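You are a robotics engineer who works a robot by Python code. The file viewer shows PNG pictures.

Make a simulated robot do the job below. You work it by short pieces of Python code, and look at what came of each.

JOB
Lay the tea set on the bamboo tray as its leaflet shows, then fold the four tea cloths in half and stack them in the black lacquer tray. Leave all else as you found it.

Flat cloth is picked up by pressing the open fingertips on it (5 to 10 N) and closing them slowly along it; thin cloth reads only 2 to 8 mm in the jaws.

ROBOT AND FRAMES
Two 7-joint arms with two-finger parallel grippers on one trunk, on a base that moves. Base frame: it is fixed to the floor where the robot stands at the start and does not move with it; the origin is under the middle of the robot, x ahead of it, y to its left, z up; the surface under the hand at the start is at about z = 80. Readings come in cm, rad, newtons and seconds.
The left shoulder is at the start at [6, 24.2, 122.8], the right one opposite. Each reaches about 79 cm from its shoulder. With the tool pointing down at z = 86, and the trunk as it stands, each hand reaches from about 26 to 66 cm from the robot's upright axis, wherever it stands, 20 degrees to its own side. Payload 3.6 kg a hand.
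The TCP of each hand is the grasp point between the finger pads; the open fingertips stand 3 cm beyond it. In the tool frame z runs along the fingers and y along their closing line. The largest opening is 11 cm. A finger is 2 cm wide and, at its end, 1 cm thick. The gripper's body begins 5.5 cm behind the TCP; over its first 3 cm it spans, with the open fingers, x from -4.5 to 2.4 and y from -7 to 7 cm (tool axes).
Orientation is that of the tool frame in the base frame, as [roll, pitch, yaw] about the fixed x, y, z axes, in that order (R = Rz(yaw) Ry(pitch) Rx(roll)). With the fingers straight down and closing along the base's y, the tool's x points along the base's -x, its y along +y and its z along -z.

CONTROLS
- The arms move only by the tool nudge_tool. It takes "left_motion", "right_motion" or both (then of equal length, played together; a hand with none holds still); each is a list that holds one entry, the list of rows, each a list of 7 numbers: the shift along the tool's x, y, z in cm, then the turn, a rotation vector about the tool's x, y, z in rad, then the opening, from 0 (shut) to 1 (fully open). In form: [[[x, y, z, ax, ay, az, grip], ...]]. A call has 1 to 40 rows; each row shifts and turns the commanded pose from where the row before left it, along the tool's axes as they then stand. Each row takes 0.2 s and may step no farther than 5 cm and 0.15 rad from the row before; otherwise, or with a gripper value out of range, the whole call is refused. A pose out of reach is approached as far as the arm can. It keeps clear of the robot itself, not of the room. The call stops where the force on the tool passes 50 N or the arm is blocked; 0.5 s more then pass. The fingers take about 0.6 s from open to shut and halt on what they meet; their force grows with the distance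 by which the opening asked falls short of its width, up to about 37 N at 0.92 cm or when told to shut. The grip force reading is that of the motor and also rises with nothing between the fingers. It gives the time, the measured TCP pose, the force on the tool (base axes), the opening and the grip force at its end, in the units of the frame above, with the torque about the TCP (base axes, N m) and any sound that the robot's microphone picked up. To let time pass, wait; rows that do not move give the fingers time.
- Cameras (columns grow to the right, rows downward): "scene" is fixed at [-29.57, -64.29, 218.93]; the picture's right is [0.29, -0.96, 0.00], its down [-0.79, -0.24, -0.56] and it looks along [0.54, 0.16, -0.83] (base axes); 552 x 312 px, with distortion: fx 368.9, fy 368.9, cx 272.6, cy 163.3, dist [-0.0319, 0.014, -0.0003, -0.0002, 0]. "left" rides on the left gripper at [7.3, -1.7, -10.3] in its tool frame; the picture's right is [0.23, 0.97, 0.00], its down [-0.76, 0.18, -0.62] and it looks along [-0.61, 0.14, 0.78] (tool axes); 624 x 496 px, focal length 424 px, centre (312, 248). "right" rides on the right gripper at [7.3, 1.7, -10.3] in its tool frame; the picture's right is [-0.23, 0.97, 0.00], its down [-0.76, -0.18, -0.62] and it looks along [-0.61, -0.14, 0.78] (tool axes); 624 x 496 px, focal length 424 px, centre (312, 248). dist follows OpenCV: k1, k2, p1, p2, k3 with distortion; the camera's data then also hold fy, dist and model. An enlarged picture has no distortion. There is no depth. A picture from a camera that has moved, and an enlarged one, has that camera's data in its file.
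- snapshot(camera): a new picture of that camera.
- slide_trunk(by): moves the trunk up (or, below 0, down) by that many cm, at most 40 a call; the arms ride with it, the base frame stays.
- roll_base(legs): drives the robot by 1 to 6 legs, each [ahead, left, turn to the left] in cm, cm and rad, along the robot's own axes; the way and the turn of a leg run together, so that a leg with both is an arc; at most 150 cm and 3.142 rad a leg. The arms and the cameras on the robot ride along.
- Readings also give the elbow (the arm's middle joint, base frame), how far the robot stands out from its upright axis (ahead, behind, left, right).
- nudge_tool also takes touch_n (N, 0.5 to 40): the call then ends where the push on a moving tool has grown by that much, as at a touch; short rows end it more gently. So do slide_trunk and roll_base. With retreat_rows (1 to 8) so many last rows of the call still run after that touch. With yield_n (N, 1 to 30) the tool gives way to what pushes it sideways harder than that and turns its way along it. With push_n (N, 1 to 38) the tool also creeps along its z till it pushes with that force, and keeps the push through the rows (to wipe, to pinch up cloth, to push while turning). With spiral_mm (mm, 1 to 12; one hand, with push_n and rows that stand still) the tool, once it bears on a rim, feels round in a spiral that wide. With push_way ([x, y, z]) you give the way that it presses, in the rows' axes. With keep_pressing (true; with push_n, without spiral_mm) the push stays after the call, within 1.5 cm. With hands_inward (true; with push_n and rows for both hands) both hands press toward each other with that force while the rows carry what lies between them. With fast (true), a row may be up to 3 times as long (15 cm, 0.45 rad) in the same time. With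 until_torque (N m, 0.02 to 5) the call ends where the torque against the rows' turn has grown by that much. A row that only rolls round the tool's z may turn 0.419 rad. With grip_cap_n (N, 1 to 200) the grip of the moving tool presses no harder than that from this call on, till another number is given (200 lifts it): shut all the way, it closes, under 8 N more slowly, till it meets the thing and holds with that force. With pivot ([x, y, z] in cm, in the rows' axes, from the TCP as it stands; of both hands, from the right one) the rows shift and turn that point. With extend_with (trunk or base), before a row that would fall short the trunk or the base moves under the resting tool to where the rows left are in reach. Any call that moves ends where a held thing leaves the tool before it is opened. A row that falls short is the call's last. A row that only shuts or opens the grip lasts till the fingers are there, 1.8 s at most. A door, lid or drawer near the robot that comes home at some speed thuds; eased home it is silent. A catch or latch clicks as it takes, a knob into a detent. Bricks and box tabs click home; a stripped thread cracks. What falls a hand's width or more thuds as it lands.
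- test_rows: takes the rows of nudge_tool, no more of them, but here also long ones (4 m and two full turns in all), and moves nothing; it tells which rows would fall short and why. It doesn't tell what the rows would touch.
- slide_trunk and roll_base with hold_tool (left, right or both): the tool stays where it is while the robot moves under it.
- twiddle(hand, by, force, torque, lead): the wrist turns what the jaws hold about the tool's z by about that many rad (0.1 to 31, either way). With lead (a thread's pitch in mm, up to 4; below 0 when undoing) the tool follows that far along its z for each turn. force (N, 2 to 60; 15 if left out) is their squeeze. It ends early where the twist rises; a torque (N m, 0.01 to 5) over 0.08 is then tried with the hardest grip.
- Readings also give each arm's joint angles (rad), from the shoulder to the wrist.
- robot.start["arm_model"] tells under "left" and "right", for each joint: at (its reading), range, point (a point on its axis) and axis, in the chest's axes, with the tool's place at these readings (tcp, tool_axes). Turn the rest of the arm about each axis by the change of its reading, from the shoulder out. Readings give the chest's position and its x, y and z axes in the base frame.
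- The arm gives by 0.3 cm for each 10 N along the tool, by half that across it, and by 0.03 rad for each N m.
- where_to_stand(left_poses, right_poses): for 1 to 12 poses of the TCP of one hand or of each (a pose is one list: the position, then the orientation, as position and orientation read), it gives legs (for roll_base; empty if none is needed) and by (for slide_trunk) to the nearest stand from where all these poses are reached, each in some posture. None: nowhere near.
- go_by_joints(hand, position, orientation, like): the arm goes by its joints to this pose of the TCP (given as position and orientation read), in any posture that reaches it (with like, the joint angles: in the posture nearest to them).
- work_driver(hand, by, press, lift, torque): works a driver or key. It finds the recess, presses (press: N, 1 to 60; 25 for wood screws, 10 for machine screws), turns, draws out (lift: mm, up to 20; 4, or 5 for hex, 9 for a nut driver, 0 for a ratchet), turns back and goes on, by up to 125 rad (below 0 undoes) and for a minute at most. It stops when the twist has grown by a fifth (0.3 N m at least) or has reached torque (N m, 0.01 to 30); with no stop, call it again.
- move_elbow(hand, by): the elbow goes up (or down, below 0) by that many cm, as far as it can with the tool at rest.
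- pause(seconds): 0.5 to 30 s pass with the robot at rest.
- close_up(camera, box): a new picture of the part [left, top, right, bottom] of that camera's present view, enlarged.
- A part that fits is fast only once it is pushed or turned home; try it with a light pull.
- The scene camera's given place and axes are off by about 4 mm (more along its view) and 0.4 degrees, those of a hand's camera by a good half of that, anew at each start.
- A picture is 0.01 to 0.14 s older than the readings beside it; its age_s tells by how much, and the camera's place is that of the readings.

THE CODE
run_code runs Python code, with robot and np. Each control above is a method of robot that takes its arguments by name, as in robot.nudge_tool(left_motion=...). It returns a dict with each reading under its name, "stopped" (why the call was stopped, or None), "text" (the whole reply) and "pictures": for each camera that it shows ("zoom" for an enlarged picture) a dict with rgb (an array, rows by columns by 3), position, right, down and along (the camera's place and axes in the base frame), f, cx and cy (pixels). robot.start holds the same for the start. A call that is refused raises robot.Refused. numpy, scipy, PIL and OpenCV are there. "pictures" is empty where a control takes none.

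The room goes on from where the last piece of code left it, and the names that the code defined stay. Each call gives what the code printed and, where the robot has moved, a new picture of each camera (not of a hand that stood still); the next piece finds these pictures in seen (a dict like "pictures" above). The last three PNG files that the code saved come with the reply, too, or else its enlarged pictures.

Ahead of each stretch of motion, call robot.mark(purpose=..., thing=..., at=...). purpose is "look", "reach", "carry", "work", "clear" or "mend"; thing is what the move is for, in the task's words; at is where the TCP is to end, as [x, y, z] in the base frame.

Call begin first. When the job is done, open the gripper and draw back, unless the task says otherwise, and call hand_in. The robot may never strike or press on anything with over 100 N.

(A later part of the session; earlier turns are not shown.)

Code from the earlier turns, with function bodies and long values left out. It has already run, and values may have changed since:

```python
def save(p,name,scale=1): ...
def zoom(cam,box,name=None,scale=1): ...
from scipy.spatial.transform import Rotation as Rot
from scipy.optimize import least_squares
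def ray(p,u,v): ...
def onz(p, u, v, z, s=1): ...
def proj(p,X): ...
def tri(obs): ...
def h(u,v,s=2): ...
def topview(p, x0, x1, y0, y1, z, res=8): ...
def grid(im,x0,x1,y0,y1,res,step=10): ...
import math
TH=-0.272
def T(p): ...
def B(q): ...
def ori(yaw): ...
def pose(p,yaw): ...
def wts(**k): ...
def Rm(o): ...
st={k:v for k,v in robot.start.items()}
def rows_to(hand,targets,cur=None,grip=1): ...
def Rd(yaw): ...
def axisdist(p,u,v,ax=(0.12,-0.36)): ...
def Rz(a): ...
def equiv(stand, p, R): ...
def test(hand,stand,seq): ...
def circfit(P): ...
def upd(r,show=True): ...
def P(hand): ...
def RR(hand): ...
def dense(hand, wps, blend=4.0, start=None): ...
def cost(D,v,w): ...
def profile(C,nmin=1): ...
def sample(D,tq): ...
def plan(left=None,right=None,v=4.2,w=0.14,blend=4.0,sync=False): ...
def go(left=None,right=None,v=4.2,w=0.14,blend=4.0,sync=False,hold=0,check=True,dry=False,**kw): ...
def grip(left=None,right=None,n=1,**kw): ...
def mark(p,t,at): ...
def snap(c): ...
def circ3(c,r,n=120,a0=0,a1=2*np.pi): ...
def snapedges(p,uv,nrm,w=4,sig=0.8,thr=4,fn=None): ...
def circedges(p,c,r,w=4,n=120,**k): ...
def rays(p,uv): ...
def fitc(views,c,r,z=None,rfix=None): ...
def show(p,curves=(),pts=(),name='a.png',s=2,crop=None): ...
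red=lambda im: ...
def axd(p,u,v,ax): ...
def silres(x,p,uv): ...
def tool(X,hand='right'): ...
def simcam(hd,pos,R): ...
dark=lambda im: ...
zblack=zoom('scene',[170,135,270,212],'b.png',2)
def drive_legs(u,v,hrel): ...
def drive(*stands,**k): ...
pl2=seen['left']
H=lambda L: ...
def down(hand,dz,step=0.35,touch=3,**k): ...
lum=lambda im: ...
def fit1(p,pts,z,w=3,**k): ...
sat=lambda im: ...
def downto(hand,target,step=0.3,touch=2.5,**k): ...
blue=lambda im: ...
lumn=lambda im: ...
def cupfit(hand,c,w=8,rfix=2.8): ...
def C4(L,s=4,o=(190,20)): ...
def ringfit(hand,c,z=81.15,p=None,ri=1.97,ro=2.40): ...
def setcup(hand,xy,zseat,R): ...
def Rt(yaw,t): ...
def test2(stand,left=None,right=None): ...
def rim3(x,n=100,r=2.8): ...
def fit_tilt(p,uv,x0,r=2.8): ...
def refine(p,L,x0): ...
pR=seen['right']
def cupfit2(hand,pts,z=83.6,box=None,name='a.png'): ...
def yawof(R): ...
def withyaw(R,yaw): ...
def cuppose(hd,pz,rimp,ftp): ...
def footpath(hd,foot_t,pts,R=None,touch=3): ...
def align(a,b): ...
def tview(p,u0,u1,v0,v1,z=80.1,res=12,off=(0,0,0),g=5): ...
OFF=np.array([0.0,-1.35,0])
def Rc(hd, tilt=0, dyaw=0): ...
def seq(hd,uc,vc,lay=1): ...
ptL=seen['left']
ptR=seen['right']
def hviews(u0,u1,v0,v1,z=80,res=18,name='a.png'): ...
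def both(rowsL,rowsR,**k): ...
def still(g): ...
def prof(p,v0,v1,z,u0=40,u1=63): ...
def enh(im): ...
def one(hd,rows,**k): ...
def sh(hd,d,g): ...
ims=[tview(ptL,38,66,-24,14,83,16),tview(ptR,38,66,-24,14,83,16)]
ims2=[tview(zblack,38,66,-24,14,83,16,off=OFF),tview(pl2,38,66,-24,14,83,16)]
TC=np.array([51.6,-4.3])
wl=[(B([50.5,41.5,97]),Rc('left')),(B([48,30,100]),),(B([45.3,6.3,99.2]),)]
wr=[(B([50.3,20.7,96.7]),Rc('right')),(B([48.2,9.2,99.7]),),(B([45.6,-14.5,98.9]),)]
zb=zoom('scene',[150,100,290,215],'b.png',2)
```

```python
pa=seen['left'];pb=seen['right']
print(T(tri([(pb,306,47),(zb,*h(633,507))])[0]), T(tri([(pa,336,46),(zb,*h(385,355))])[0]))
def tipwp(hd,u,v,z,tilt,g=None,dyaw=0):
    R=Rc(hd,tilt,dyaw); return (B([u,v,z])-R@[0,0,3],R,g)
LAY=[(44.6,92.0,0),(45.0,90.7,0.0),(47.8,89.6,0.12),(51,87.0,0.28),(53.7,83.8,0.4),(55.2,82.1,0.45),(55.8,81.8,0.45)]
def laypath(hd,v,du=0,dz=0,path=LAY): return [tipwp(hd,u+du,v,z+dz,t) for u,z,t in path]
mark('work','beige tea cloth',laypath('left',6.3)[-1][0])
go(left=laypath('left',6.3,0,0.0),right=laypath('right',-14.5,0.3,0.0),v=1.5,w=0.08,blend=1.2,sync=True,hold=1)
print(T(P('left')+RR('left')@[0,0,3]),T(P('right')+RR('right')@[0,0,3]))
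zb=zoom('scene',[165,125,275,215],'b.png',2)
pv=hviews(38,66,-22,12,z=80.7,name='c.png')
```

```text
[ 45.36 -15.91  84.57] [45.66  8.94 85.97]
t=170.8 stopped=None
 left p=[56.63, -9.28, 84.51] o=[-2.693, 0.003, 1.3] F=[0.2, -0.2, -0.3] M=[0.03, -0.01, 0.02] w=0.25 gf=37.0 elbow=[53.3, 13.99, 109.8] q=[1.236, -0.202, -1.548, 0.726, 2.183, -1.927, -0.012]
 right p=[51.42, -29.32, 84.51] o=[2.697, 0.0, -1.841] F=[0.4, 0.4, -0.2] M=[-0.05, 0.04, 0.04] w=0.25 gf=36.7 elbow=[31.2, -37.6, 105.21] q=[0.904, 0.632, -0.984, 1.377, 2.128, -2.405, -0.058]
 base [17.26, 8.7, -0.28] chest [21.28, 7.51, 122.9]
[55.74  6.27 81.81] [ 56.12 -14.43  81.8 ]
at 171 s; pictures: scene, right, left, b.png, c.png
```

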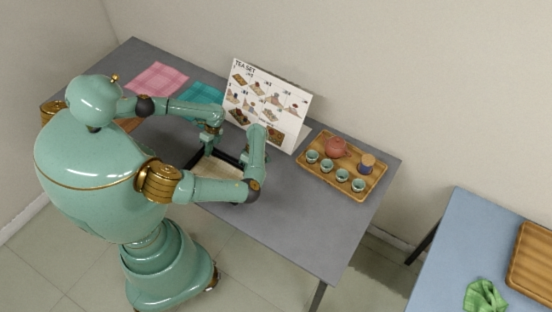

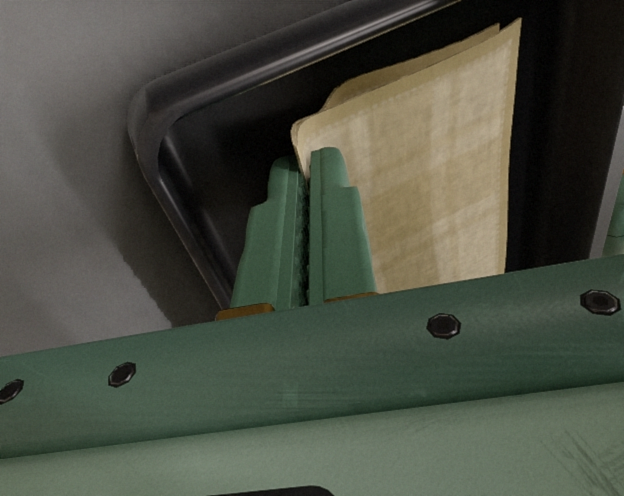

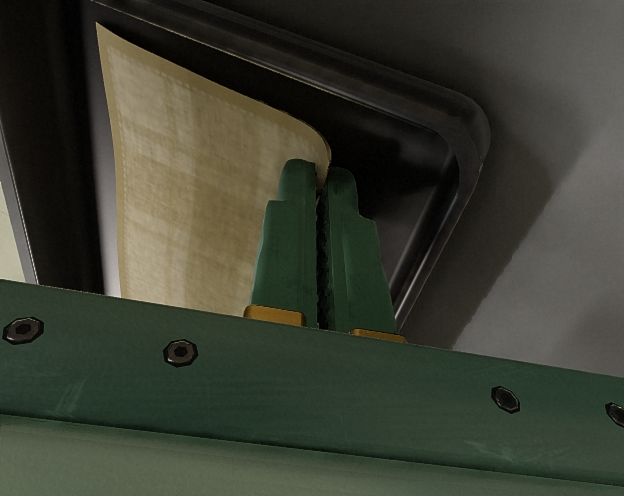

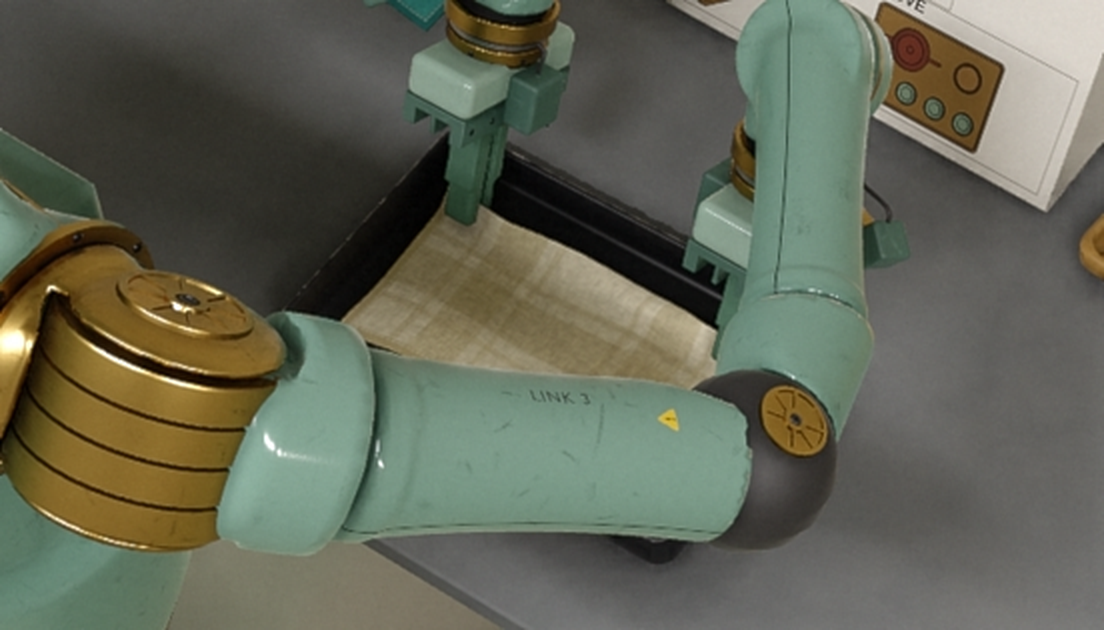

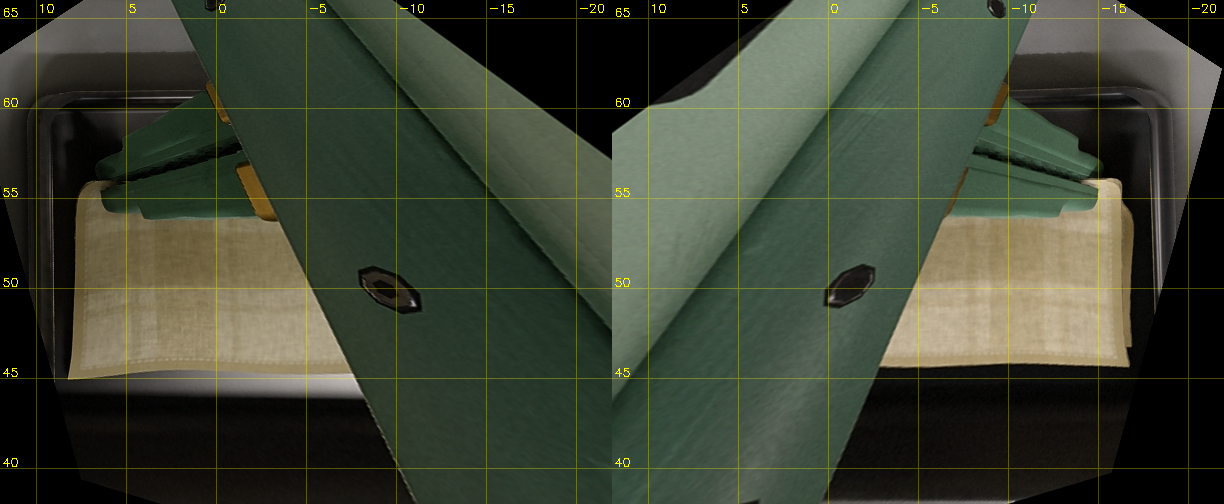

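```python
mark('clear','beige tea cloth',B([58,6.3,95]))
both([still(0.2)],[still(0.2)])
def off(hd,v,du,dz=0): return [tipwp(hd,57.3+du,v,83.5+dz,0.45,0.2),tipwp(hd,58.5+du,v,87+dz,0.35,0.25),tipwp(hd,58+du,v,93,0.0,0.5)]
go(left=off('left',6.3,0),right=off('right',-14.5,0.3),v=2.4,w=0.12,blend=1.5,sync=True)
zb=zoom('scene',[165,125,275,215],'b.png',2)
pv=hviews(38,66,-22,12,z=80.7,name='c.png')
```

```text
t=171.6 stopped=None
 left p=[56.67, -9.3, 84.46] o=[-2.691, 0.002, 1.3] F=[-0.2, -0.3, -0.3] M=[0.05, -0.03, 0.0] w=2.24 gf=0.0 elbow=[53.2, 13.88, 109.8] q=[1.236, -0.206, -1.548, 0.717, 2.182, -1.927, -0.017]
 right p=[51.4, -29.3, 84.54] o=[2.691, 0.009, -1.841] F=[0.8, 0.4, -0.1] M=[-0.04, 0.11, 0.04] w=2.24 gf=0.2 elbow=[31.2, -37.6, 105.21] q=[0.904, 0.632, -0.983, 1.372, 2.136, -2.407, -0.063]
 base [17.26, 8.7, -0.28] chest [21.27, 7.51, 122.9]
t=173.5 stopped=None
 left p=[57.53, -9.55, 96.03] o=[3.141, -0.003, 1.302] F=[0.1, -1.0, -0.3] M=[0.13, -0.01, 0.0] w=5.55 gf=0.0 elbow=[58.49, 19.31, 116.89] q=[1.496, 0.012, -1.59, 1.433, 1.974, -1.85, 0.454]
 right p=[52.24, -29.57, 95.91] o=[-3.14, -0.005, -1.845] F=[0.6, 0.1, -0.2] M=[0.0, 0.09, 0.0] w=5.45 gf=0.2 elbow=[27.0, -42.3, 108.99] q=[0.922, 0.855, -0.843, 1.934, 1.993, -2.302, 0.112]
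 base [17.26, 8.7, -0.28] chest [21.23, 7.51, 122.98]
at 173 s; pictures: scene, right, left, b.png, c.png
```

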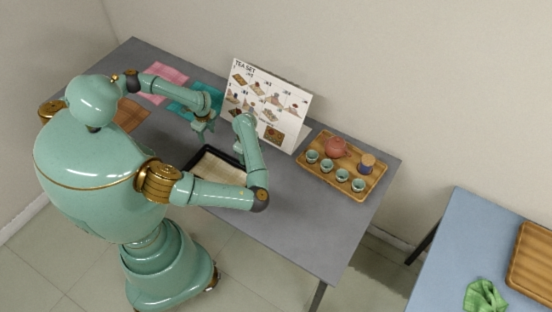

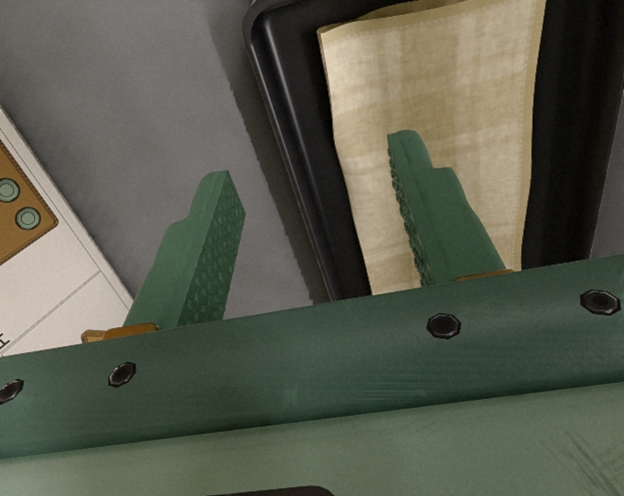

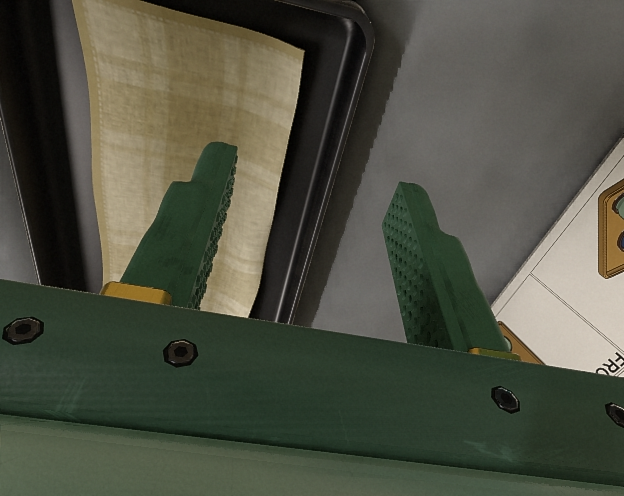

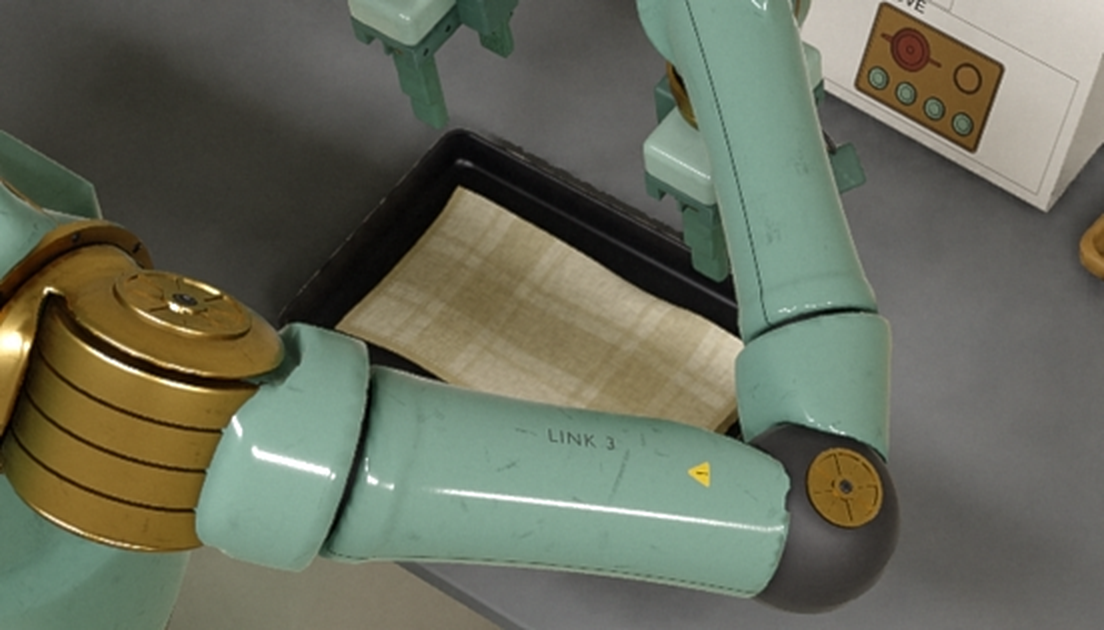

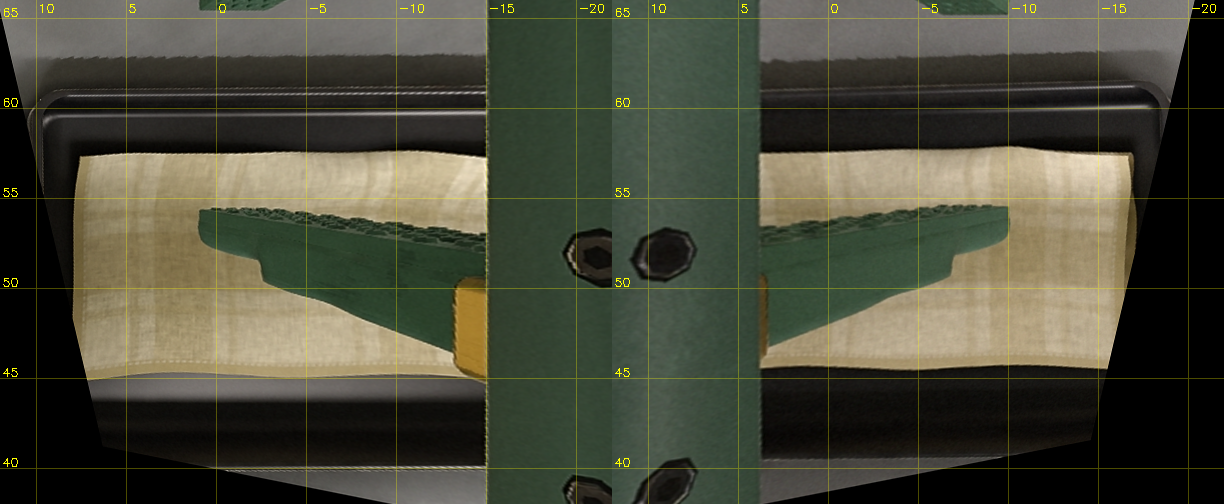

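```python
def ps(hd,u,v,z): return list(map(float,B([u,v,z])))+list(map(float,Rot.from_matrix(Rc(hd)).as_euler('xyz')))
def showstand(r):
    x,y,hd=st['robot x, y, heading']; t=r['text']
    if r.get('legs') is None: print(t); return
    for a,l,th in r['legs']:
        x+=a*math.cos(hd)-l*math.sin(hd); y+=a*math.sin(hd)+l*math.cos(hd); hd+=th
    print(T([x,y,0]),round(hd-TH,2),r['by'])
for u in (80.5,85,90,95,100):
    r=robot.where_to_stand(left_poses=[ps('left',u,41.7,83.2),ps('left',u,41.7,97)],right_poses=[ps('right',u,21,83.2),ps('right',u,21,97)]); print(u,end=' '); showstand(r)
def test3(stand,pts):
    m={}
    for hd,s in(('left',1),('right',-1)):
        m[hd+'_motion']=rows_to(hd,[equiv(stand,B([u,v+s*10.5,z]),Rc(hd)) for u,v,z in pts])
    return robot.test_rows(**m)['text']
for u0 in (17,18,19,20):
    print(u0,test3((u0,31.2,0),[(70,31.2,95),(80.5,31.2,92),(80.5,31.2,83),(80.5,31.2,90),(75,31.2,98)]))
zw=zoom('scene',[100,180,230,312],'a.png',2)
```

```text
80.5 [21.91 27.96  0.  ] -0.01 -10.0
85 legs: None
by: None
90 legs: None
by: None
95 legs: None
by: None
100 legs: None
by: None
17 left hand would fall short: row 3, 4 (row 3: the arm is stretched; short by 7.9 cm and 0.0 rad; another posture of the arm reaches the last pose; with extend_with the robot looks for a place from which the rows are in reach)
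right hand would fall short: row 3, 4 (row 3: the arm is stretched; short by 7.9 cm and 0.0 rad; another posture of the arm reaches the last pose; with extend_with the robot looks for a place from which the rows are in reach)
18 left hand would fall short: row 3, 4 (row 3: the arm is stretched; short by 4.2 cm and 0.0 rad; another posture of the arm reaches the last pose; with extend_with the robot looks for a place from which the rows are in reach)
right hand would fall short: row 3 (row 3: the arm is stretched; short by 4.1 cm and 0.0 rad; another posture of the arm reaches the last pose; with extend_with the robot looks for a place from which the rows are in reach)
19 left hand would fall short: row 3 (row 3: the arm is stretched; short by 1.2 cm and 0.0 rad; another posture of the arm reaches the last pose; with extend_with the robot looks for a place from which the rows are in reach)
right hand would fall short: row 3 (row 3: the arm is stretched; short by 1.0 cm and 0.0 rad; another posture of the arm reaches the last pose; with extend_with the robot looks for a place from which the rows are in reach)
20 every row is in reach
at 173 s; pictures: scene, a.png
```

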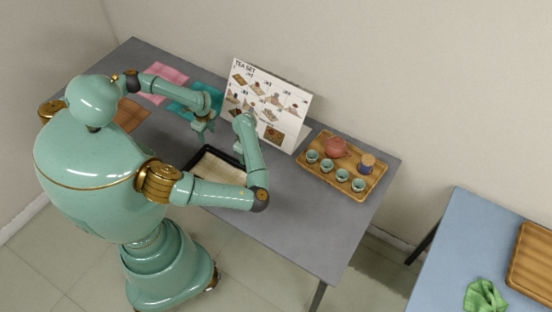

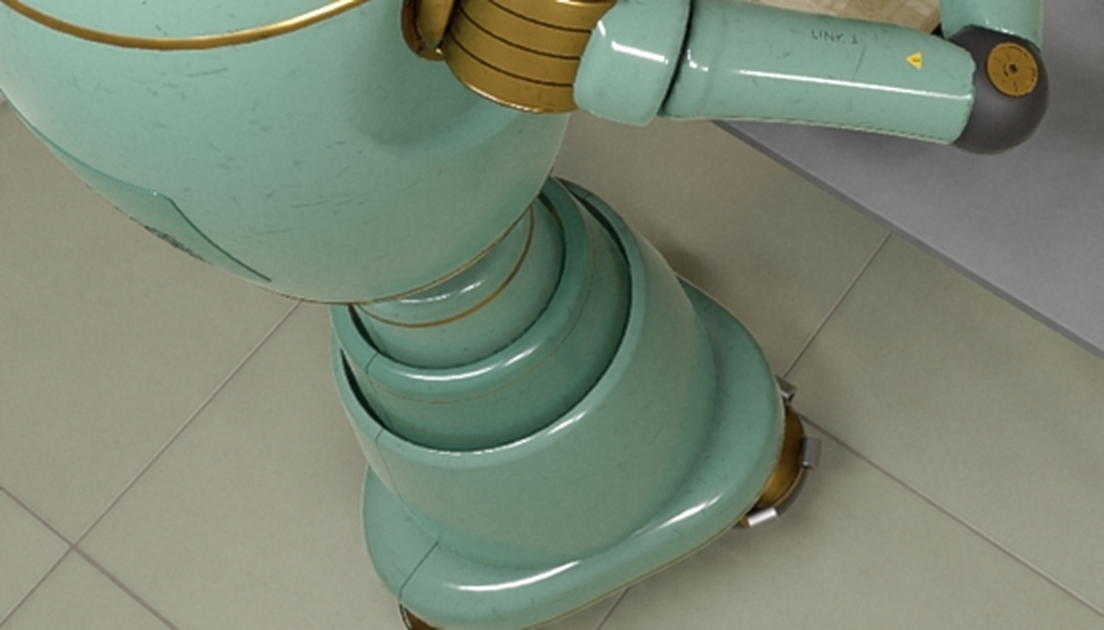

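```python
ax=np.array(st['robot x, y, heading'][:2])
for nm,L in (('gold',[(360,312),(385,324),(420,326),(460,315),(500,285),(525,245),(533,212)]),('sleeve2 outer',[(334,310),(350,350),(385,382),(440,391),(500,375),(555,330),(585,270),(583,220),(560,182)]),('sleeve1 outer',[(334,370),(350,410),(390,448),(460,464),(540,445),(605,390),(642,320),(642,260),(615,210)]),('belly',[(385,302),(430,291),(475,268),(510,238)])):
    s=least_squares(lambda y:[np.linalg.norm(onz(zw,*q,y[0],2)[:2]+OFF[:2]-ax)-y[1] for q in L],[65,10]); print(nm,s.x,np.abs(s.fun).max())
for uv in[(565,130),(555,170),(535,205),(510,238),(475,268),(430,291),(380,302),(320,301),(260,283),(180,247),(100,195),(20,110)]:
    print(uv,*axisdist(zw,*uv,ax=ax-OFF[:2]))
```

```text
gold [72.64  9.41] 0.32994437930289244
sleeve2 outer [63.14 11.99] 0.2585990470512485
sleeve1 outer [52.89 15.54] 0.23289823968437595
belly [80.34 10.62] 0.4454748830778481
(565, 130) 14.126803258065905 [27.85  0.7  77.05]
(555, 170) 11.700279803620194 [26.24  2.55 70.88]
(535, 205) 8.587697015696612 [24.04  4.78 66.32]
(510, 238) 5.093935984101029 [21.41  7.09 62.86]
(475, 268) 0.9557591039315319 [18.06  9.53 61.44]
(430, 291) 3.470534506348962 [14.25 11.78 63.01]
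(380, 302) 7.39423530590783 [10.69 13.45 67.53]
(320, 301) 11.00690897093352 [ 7.29 14.7  74.95]
(260, 283) 13.40050325744201 [ 4.96 15.38 83.83]
(180, 247) 15.620922495555623 [ 2.77 15.89 95.52]
(100, 195) 16.799206945785876 [  1.6   16.12 106.9 ]
(20, 110) 16.410238970128738 [  1.99  16.05 118.87]
at 173 s; pictures: none, as the robot has not moved
```

```python
print('leaflet corner',T(onz(pR,382,172,80.1)),T(onz(pR,396,290,88)),'teal edge',T(onz(pR,393,205,80.1)))
ST=(20.7,31.5,0)
eL=equiv(ST,B([80.0,42.6,94.5]),Rc('left')); eR=equiv(ST,B([80.0,20.5,94.5]),Rc('right'))
print(T(eL[0]),T(eR[0]))
mark('reach','teal tea cloth',B([80.5,41.5,83.2]))
go(left=[(eL[0],eL[1],0.52)],right=[(eR[0],eR[1],0.52)])
print(T(st['left_elbow']),T(st['right_elbow']))
drive(ST)
pv=hviews(63,98,14,48,z=80.15,name='c.png')
```

```text
leaflet corner [79.47 17.58 80.1 ] [85.44 17.61 88.  ] teal edge [84.75 18.78 80.1 ]
[73.68 23.64 94.5 ] [73.5   1.54 94.5 ]
t=175.6 stopped=None
 left p=[77.37, 2.92, 94.38] o=[-3.141, 0.002, 1.292] F=[-0.5, -0.4, -0.6] M=[0.04, -0.07, 0.0] w=5.55 gf=0.0 elbow=[60.0, 26.09, 115.79] q=[1.442, 0.232, -1.426, 0.99, 1.904, -1.829, -0.248]
 right p=[71.28, -18.24, 94.58] o=[-3.14, -0.002, -1.852] F=[0.3, -0.2, 0.3] M=[0.03, 0.04, 0.0] w=5.76 gf=0.1 elbow=[43.49, -25.7, 110.11] q=[1.206, 0.124, -0.878, 0.991, 1.595, -2.197, -0.175]
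 base [17.26, 8.7, -0.28] chest [21.25, 7.52, 122.96]
[ 50.78  41.25 115.79] [ 48.8  -13.07 110.11]
[[6.337918199451169, 18.508355315697138, 0.008000000000000007]]
t=177.3 stopped=None
 left p=[88.5, 19.21, 94.48] o=[3.14, 0.0, 1.3] F=[0.0, -0.2, 0.0] M=[0.01, -0.01, 0.0] w=5.55 gf=0.0 elbow=[70.99, 42.3, 115.79] q=[1.442, 0.234, -1.426, 0.991, 1.904, -1.831, -0.246]
 right p=[82.53, -2.08, 94.55] o=[-3.138, -0.002, -1.845] F=[0.1, -0.1, -0.2] M=[0.02, 0.03, 0.01] w=5.76 gf=0.0 elbow=[54.77, -9.7, 110.09] q=[1.206, 0.126, -0.878, 0.995, 1.595, -2.197, -0.175]
 base [28.39, 24.31, -0.273] chest [32.31, 23.3, 122.99]
stand [20.82 31.04  0.  ] -0.0010000000000000009
at 177 s; pictures: scene, right, left, c.png
```

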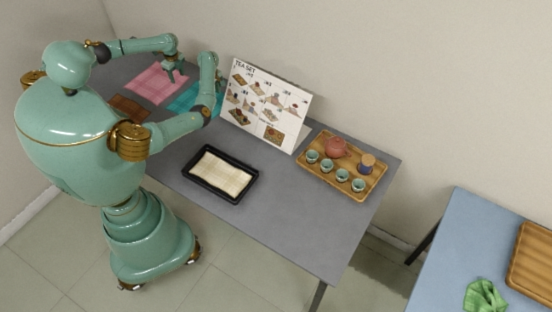

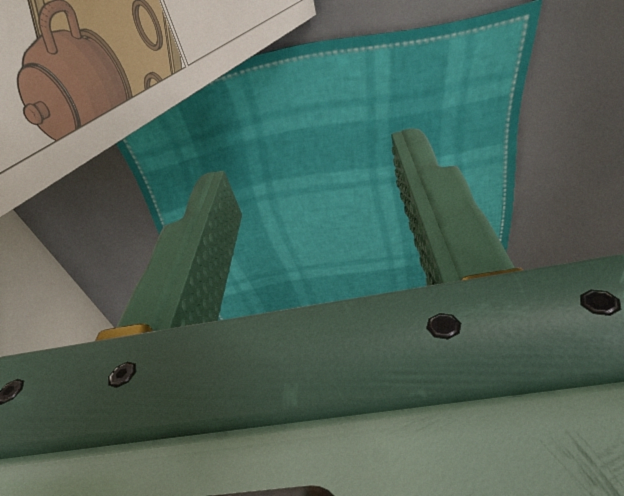

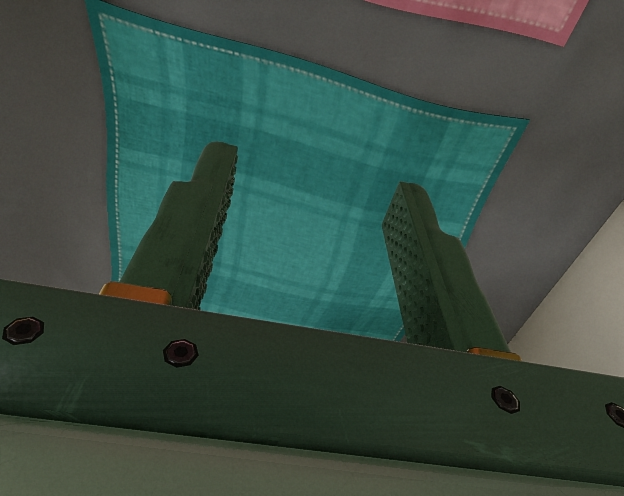

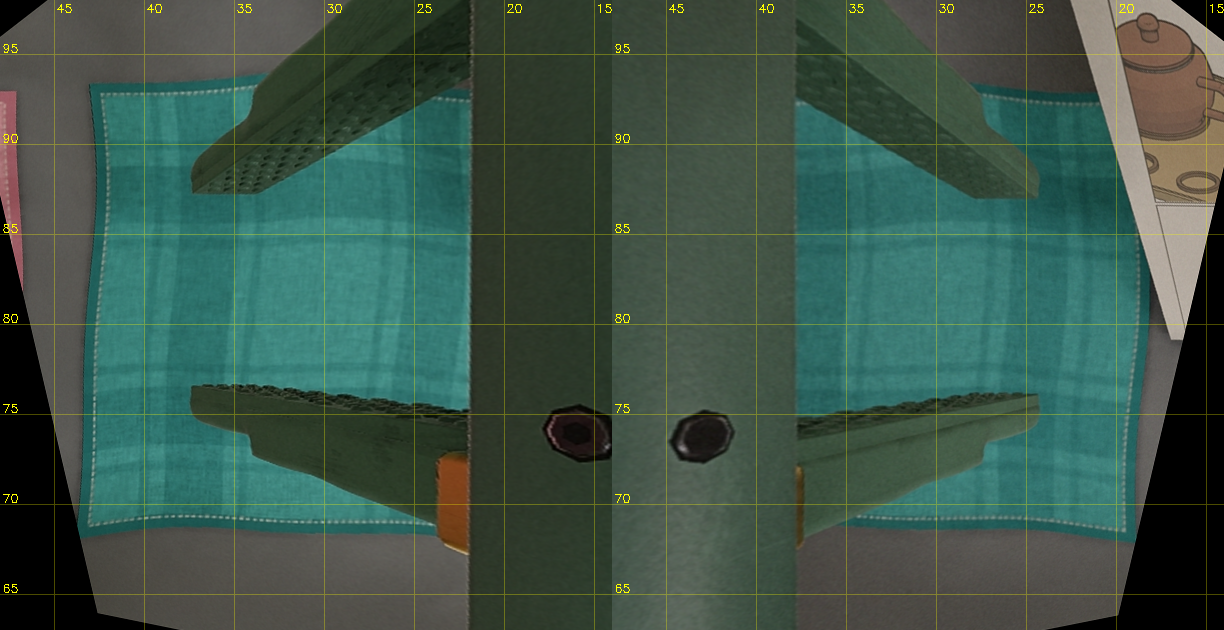

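```python
def press(thing,l,r_):
    gl=B([*l,83.9]); gr=B([*r_,83.9])
    mark('reach',thing,gl-[0,0,.7])
    r=go(left=[(gl+[0,0,4],Rc('left'),0.52),(gl,)],right=[(gr+[0,0,4],Rc('right'),0.52),(gr,)],v=3.4,blend=1.8)
    assert not r['stopped'] and max(abs(np.array(st['left_force']+st['right_force'])))<4
    mark('work',thing,gl-[0,0,.7])
    r=both([still(.52)]*5,[still(.52)]*5,push_n=9)
    print(T(P('left')),T(P('right')))
def pinch():
    rows=[[0.002*(-1)**i,0,0,0,0,0,float(g)] for i,g in enumerate(np.linspace(0.52,0.13,13)[1:])]+[still(0)]*2
    r=both(rows,rows,push_n=9); print(T(P('left')),T(P('right')))
press('teal tea cloth',(80.7,41.2),(80.55,21.5))
```

```text
t=179.0 stopped=None
 left p=[88.83, 18.13, 83.87] o=[3.142, 0.002, 1.3] F=[-0.1, -0.5, -0.1] M=[0.06, -0.03, 0.01] w=5.55 gf=0.0 elbow=[68.19, 36.81, 111.1] q=[1.285, 0.04, -1.415, 0.593, 1.696, -1.569, -0.541]
 right p=[83.37, -0.81, 83.9] o=[3.141, 0.0, -1.84] F=[0.2, 0.3, 0.3] M=[-0.04, 0.03, 0.0] w=5.76 gf=0.2 elbow=[55.19, -5.11, 108.5] q=[1.15, -0.016, -0.932, 0.607, 1.3, -1.745, -0.541]
 base [28.4, 24.32, -0.271] chest [32.35, 23.41, 122.97]
t=180.1 stopped=None
 left p=[88.86, 18.06, 83.27] o=[3.136, 0.0, 1.302] F=[2.2, 0.4, 11.6] M=[0.08, -0.06, 0.02] w=5.57 gf=0.5 elbow=[67.9, 36.1, 110.89] q=[1.276, 0.014, -1.414, 0.539, 1.681, -1.541, -0.578]
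 right p=[83.39, -0.81, 83.38] o=[-3.135, -0.003, -1.84] F=[0.6, -1.5, 9.4] M=[-0.12, 0.04, -0.01] w=5.76 gf=0.0 elbow=[55.42, -4.6, 108.68] q=[1.155, -0.033, -0.937, 0.559, 1.281, -1.705, -0.574]
 base [28.4, 24.32, -0.271] chest [32.21, 23.44, 123.01]
[80.74 41.27 83.27] [80.54 21.62 83.38]
at 180 s; pictures: scene, right, left
```

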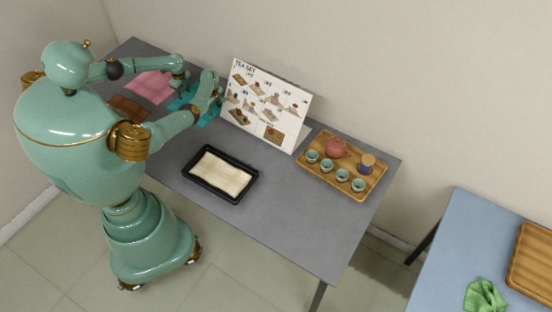

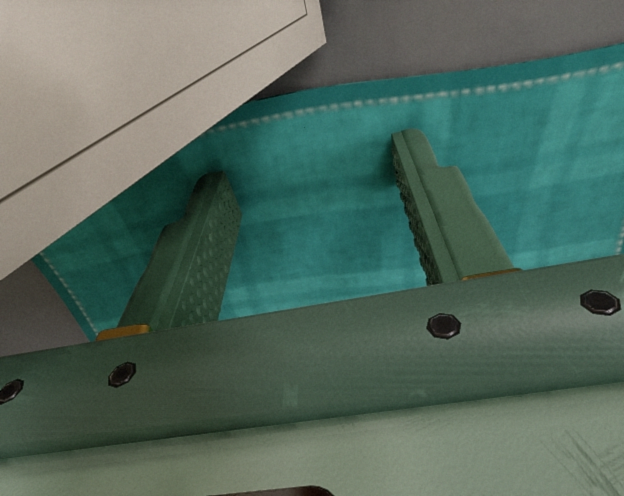

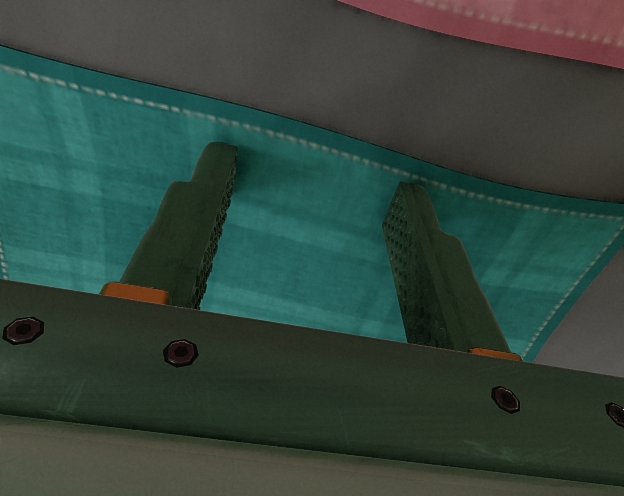

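```python
pinch()
pv=hviews(63,98,14,48,z=80.25,name='c.png')
```

```text
t=181.8 stopped=stopped in row 3 (right hand): the held thing left the tool; the commanded pose is now the measured one
 left p=[88.89, 18.02, 83.3] o=[3.14, -0.004, 1.3] F=[-1.4, -0.1, 2.2] M=[0.03, -0.07, 0.01] w=4.64 gf=0.1 elbow=[67.9, 36.1, 110.89] q=[1.279, 0.014, -1.412, 0.541, 1.681, -1.552, -0.572]
 right p=[83.44, -0.84, 83.41] o=[-3.135, -0.001, -1.84] F=[0.3, 0.1, 1.7] M=[-0.04, 0.03, -0.02] w=4.54 gf=0.5 elbow=[55.3, -4.81, 108.52] q=[1.152, -0.026, -0.934, 0.578, 1.283, -1.714, -0.565]
 base [28.4, 24.33, -0.271] chest [32.32, 23.42, 122.96]
[80.78 41.24 83.3 ] [80.6  21.61 83.41]
at 182 s; pictures: scene, right, left, c.png
```

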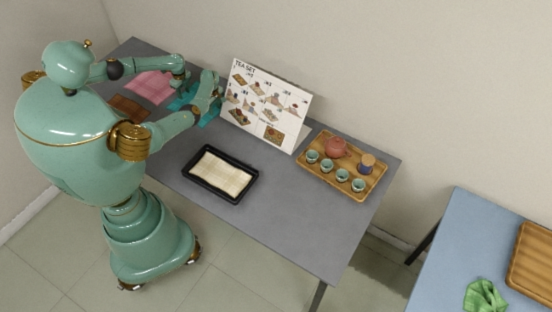

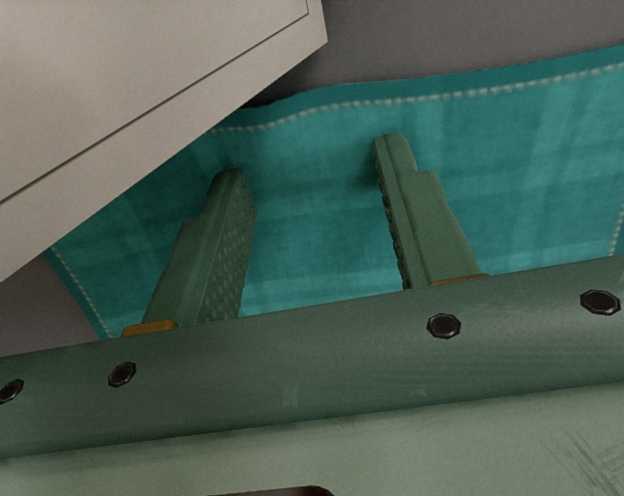

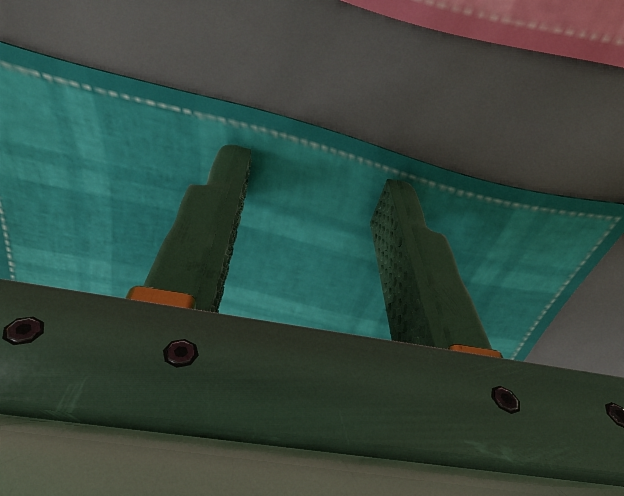

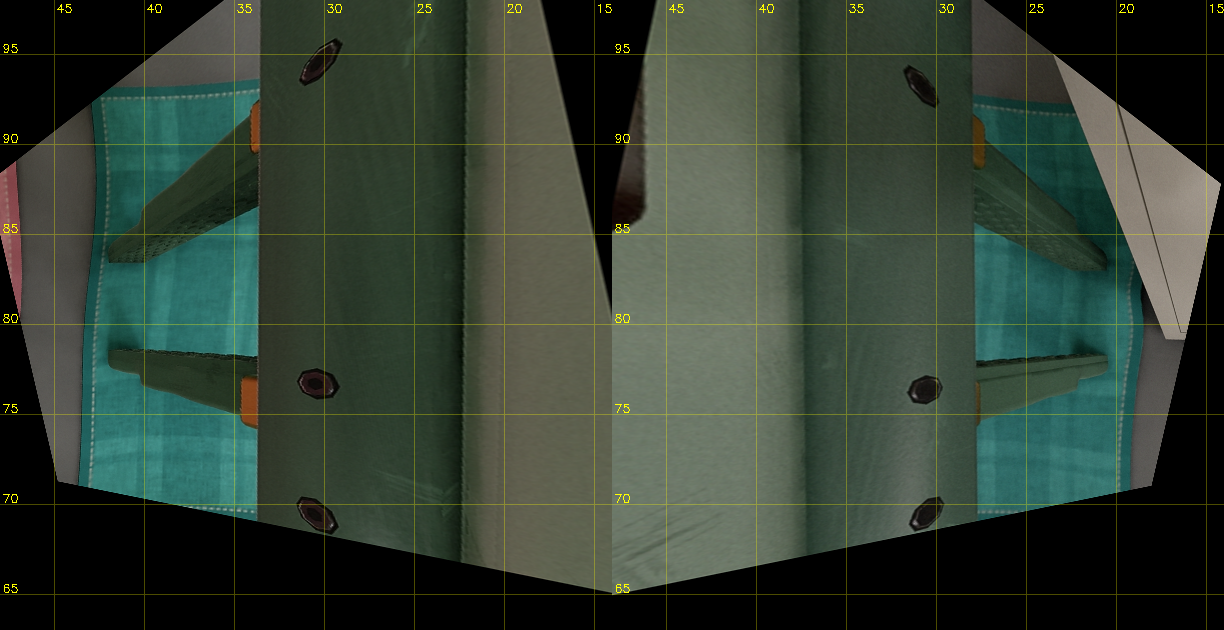

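```python
def pinch(g0=0.52,pre=0):
    n=int(round((g0-0.13)/0.055))
    rows=[still(g0)]*pre+[still(g) for g in np.linspace(g0,0.13,n+1)[1:]]+[still(0)]*2
    r=both(rows,rows,push_n=9); print(T(P('left')),T(P('right')))
pinch(0.42,4)
pv=hviews(63,98,14,48,z=80.25,name='c.png')
```

```text
t=184.6 stopped=None
 left p=[88.91, 18.0, 83.28] o=[3.137, 0.001, 1.302] F=[-0.7, -0.9, 9.4] M=[0.02, -0.07, 0.01] w=0.25 gf=37.1 elbow=[67.79, 35.9, 110.91] q=[1.276, 0.007, -1.405, 0.522, 1.677, -1.541, -0.588]
 right p=[83.53, -0.77, 83.39] o=[-3.129, 0.0, -1.843] F=[0.2, 0.4, 9.1] M=[-0.04, 0.07, 0.04] w=0.23 gf=37.0 elbow=[55.41, -4.5, 108.71] q=[1.155, -0.035, -0.934, 0.557, 1.274, -1.696, -0.576]
 base [28.4, 24.32, -0.271] chest [32.2, 23.43, 122.99]
[80.81 41.22 83.28] [80.67 21.7  83.39]
at 185 s; pictures: scene, right, left, c.png
```

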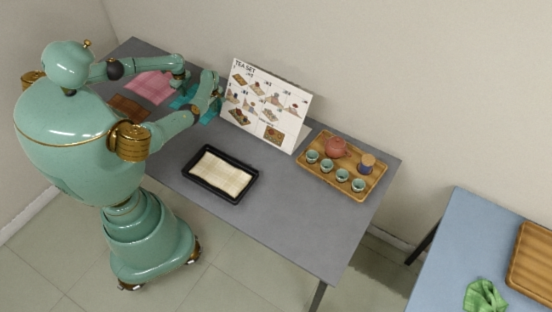

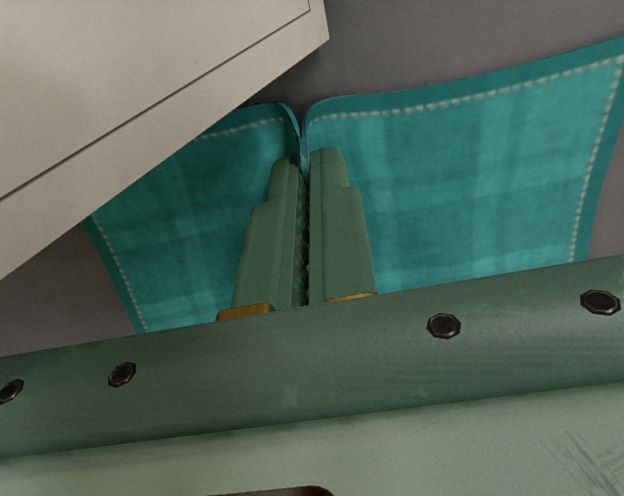

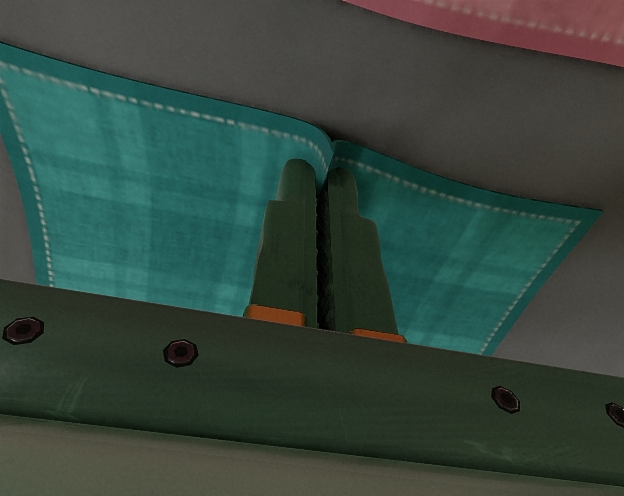

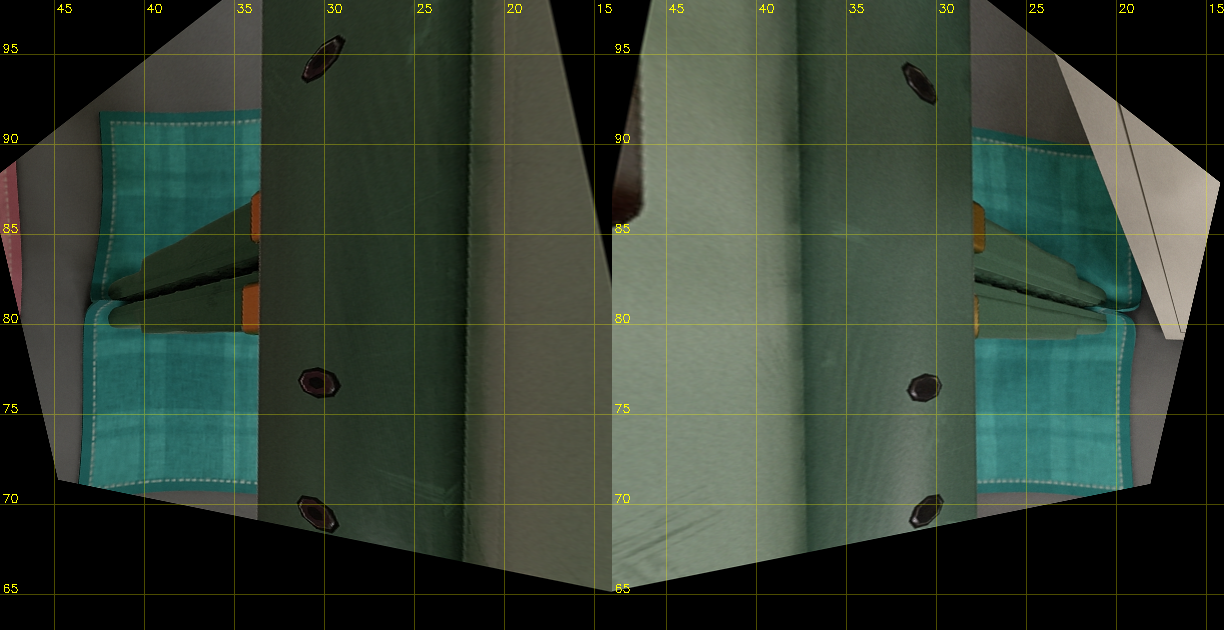

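```python
SL=(14,10,0)
def carry(thing,offL,offR,dzl=0,dzr=0,du=0.3):
    pl=T(P('left'));pr=T(P('right'))
    eL=equiv(SL,B([45.3,TC[1]+offL,99.8+dzl]),Rc('left')); eR=equiv(SL,B([45.3+du,TC[1]-offR,99.8+dzr]),Rc('right'))
    mark('carry',thing,B([56.3,TC[1]+offL,85]))
    back=2.0 if pl[0]>70 else 0
    r=go(left=[(B([pl[0]-back,pl[1],97.5+dzl]),Rc('left')),(eL[0],eL[1])],right=[(B([pr[0]-back,pr[1],97.5+dzr]),Rc('right')),(eR[0],eR[1])],v=2.8,blend=4,sync=True)
    assert not r['stopped'] and min(st['left_gripper_width'],st['right_gripper_width'])>0.1
    drive(SL); print(T(P('left')),T(P('right')))
carry('teal tea cloth',9.9,9.62,0,-0.6)
za=zoom('left',[250,0,420,200],'a.png',1.2); zb=zoom('right',[220,0,390,200],'b.png',1.2); zc=zoom('scene',[165,110,275,215],'c.png',2)
```

```text
t=188.7 stopped=None
 left p=[57.38, 11.71, 99.35] o=[-3.135, -0.007, 1.3] F=[0.1, -0.6, -0.1] M=[0.07, 0.01, 0.0] w=0.25 gf=37.0 elbow=[70.59, 37.29, 119.69] q=[1.588, 0.077, -1.637, 1.944, 2.061, -1.871, 0.899]
 right p=[52.54, -7.33, 98.94] o=[3.131, 0.004, -1.841] F=[-0.2, 0.4, 0.0] M=[-0.02, -0.03, 0.01] w=0.23 gf=37.4 elbow=[34.29, -28.79, 111.29] q=[0.892, 1.03, -0.89, 2.435, 2.159, -2.316, 0.515]
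 base [28.4, 24.33, -0.271] chest [32.34, 23.38, 122.99]
[[-6.8299605846243026, -21.062008200817207, -0.0010000000000000009]]
t=191.3 stopped=None
 left p=[44.96, -6.99, 99.39] o=[-3.14, 0.0, 1.293] F=[0.1, -0.4, -0.3] M=[0.04, 0.03, 0.0] w=0.25 gf=37.4 elbow=[58.41, 18.51, 119.6] q=[1.587, 0.079, -1.635, 1.951, 2.051, -1.868, 0.902]
 right p=[39.98, -26.07, 98.95] o=[3.131, 0.002, -1.848] F=[0.4, 0.3, 0.1] M=[-0.01, 0.05, -0.01] w=0.23 gf=37.1 elbow=[21.59, -47.39, 111.29] q=[0.89, 1.031, -0.888, 2.435, 2.159, -2.316, 0.515]
 base [16.13, 6.04, -0.278] chest [20.04, 4.87, 123.01]
stand [13.91 10.15  0.  ] -0.006000000000000005
[45.18  5.35 99.39] [ 45.51 -14.37  98.95]
at 192 s; pictures: scene, right, left, a.png, b.png, c.png
```

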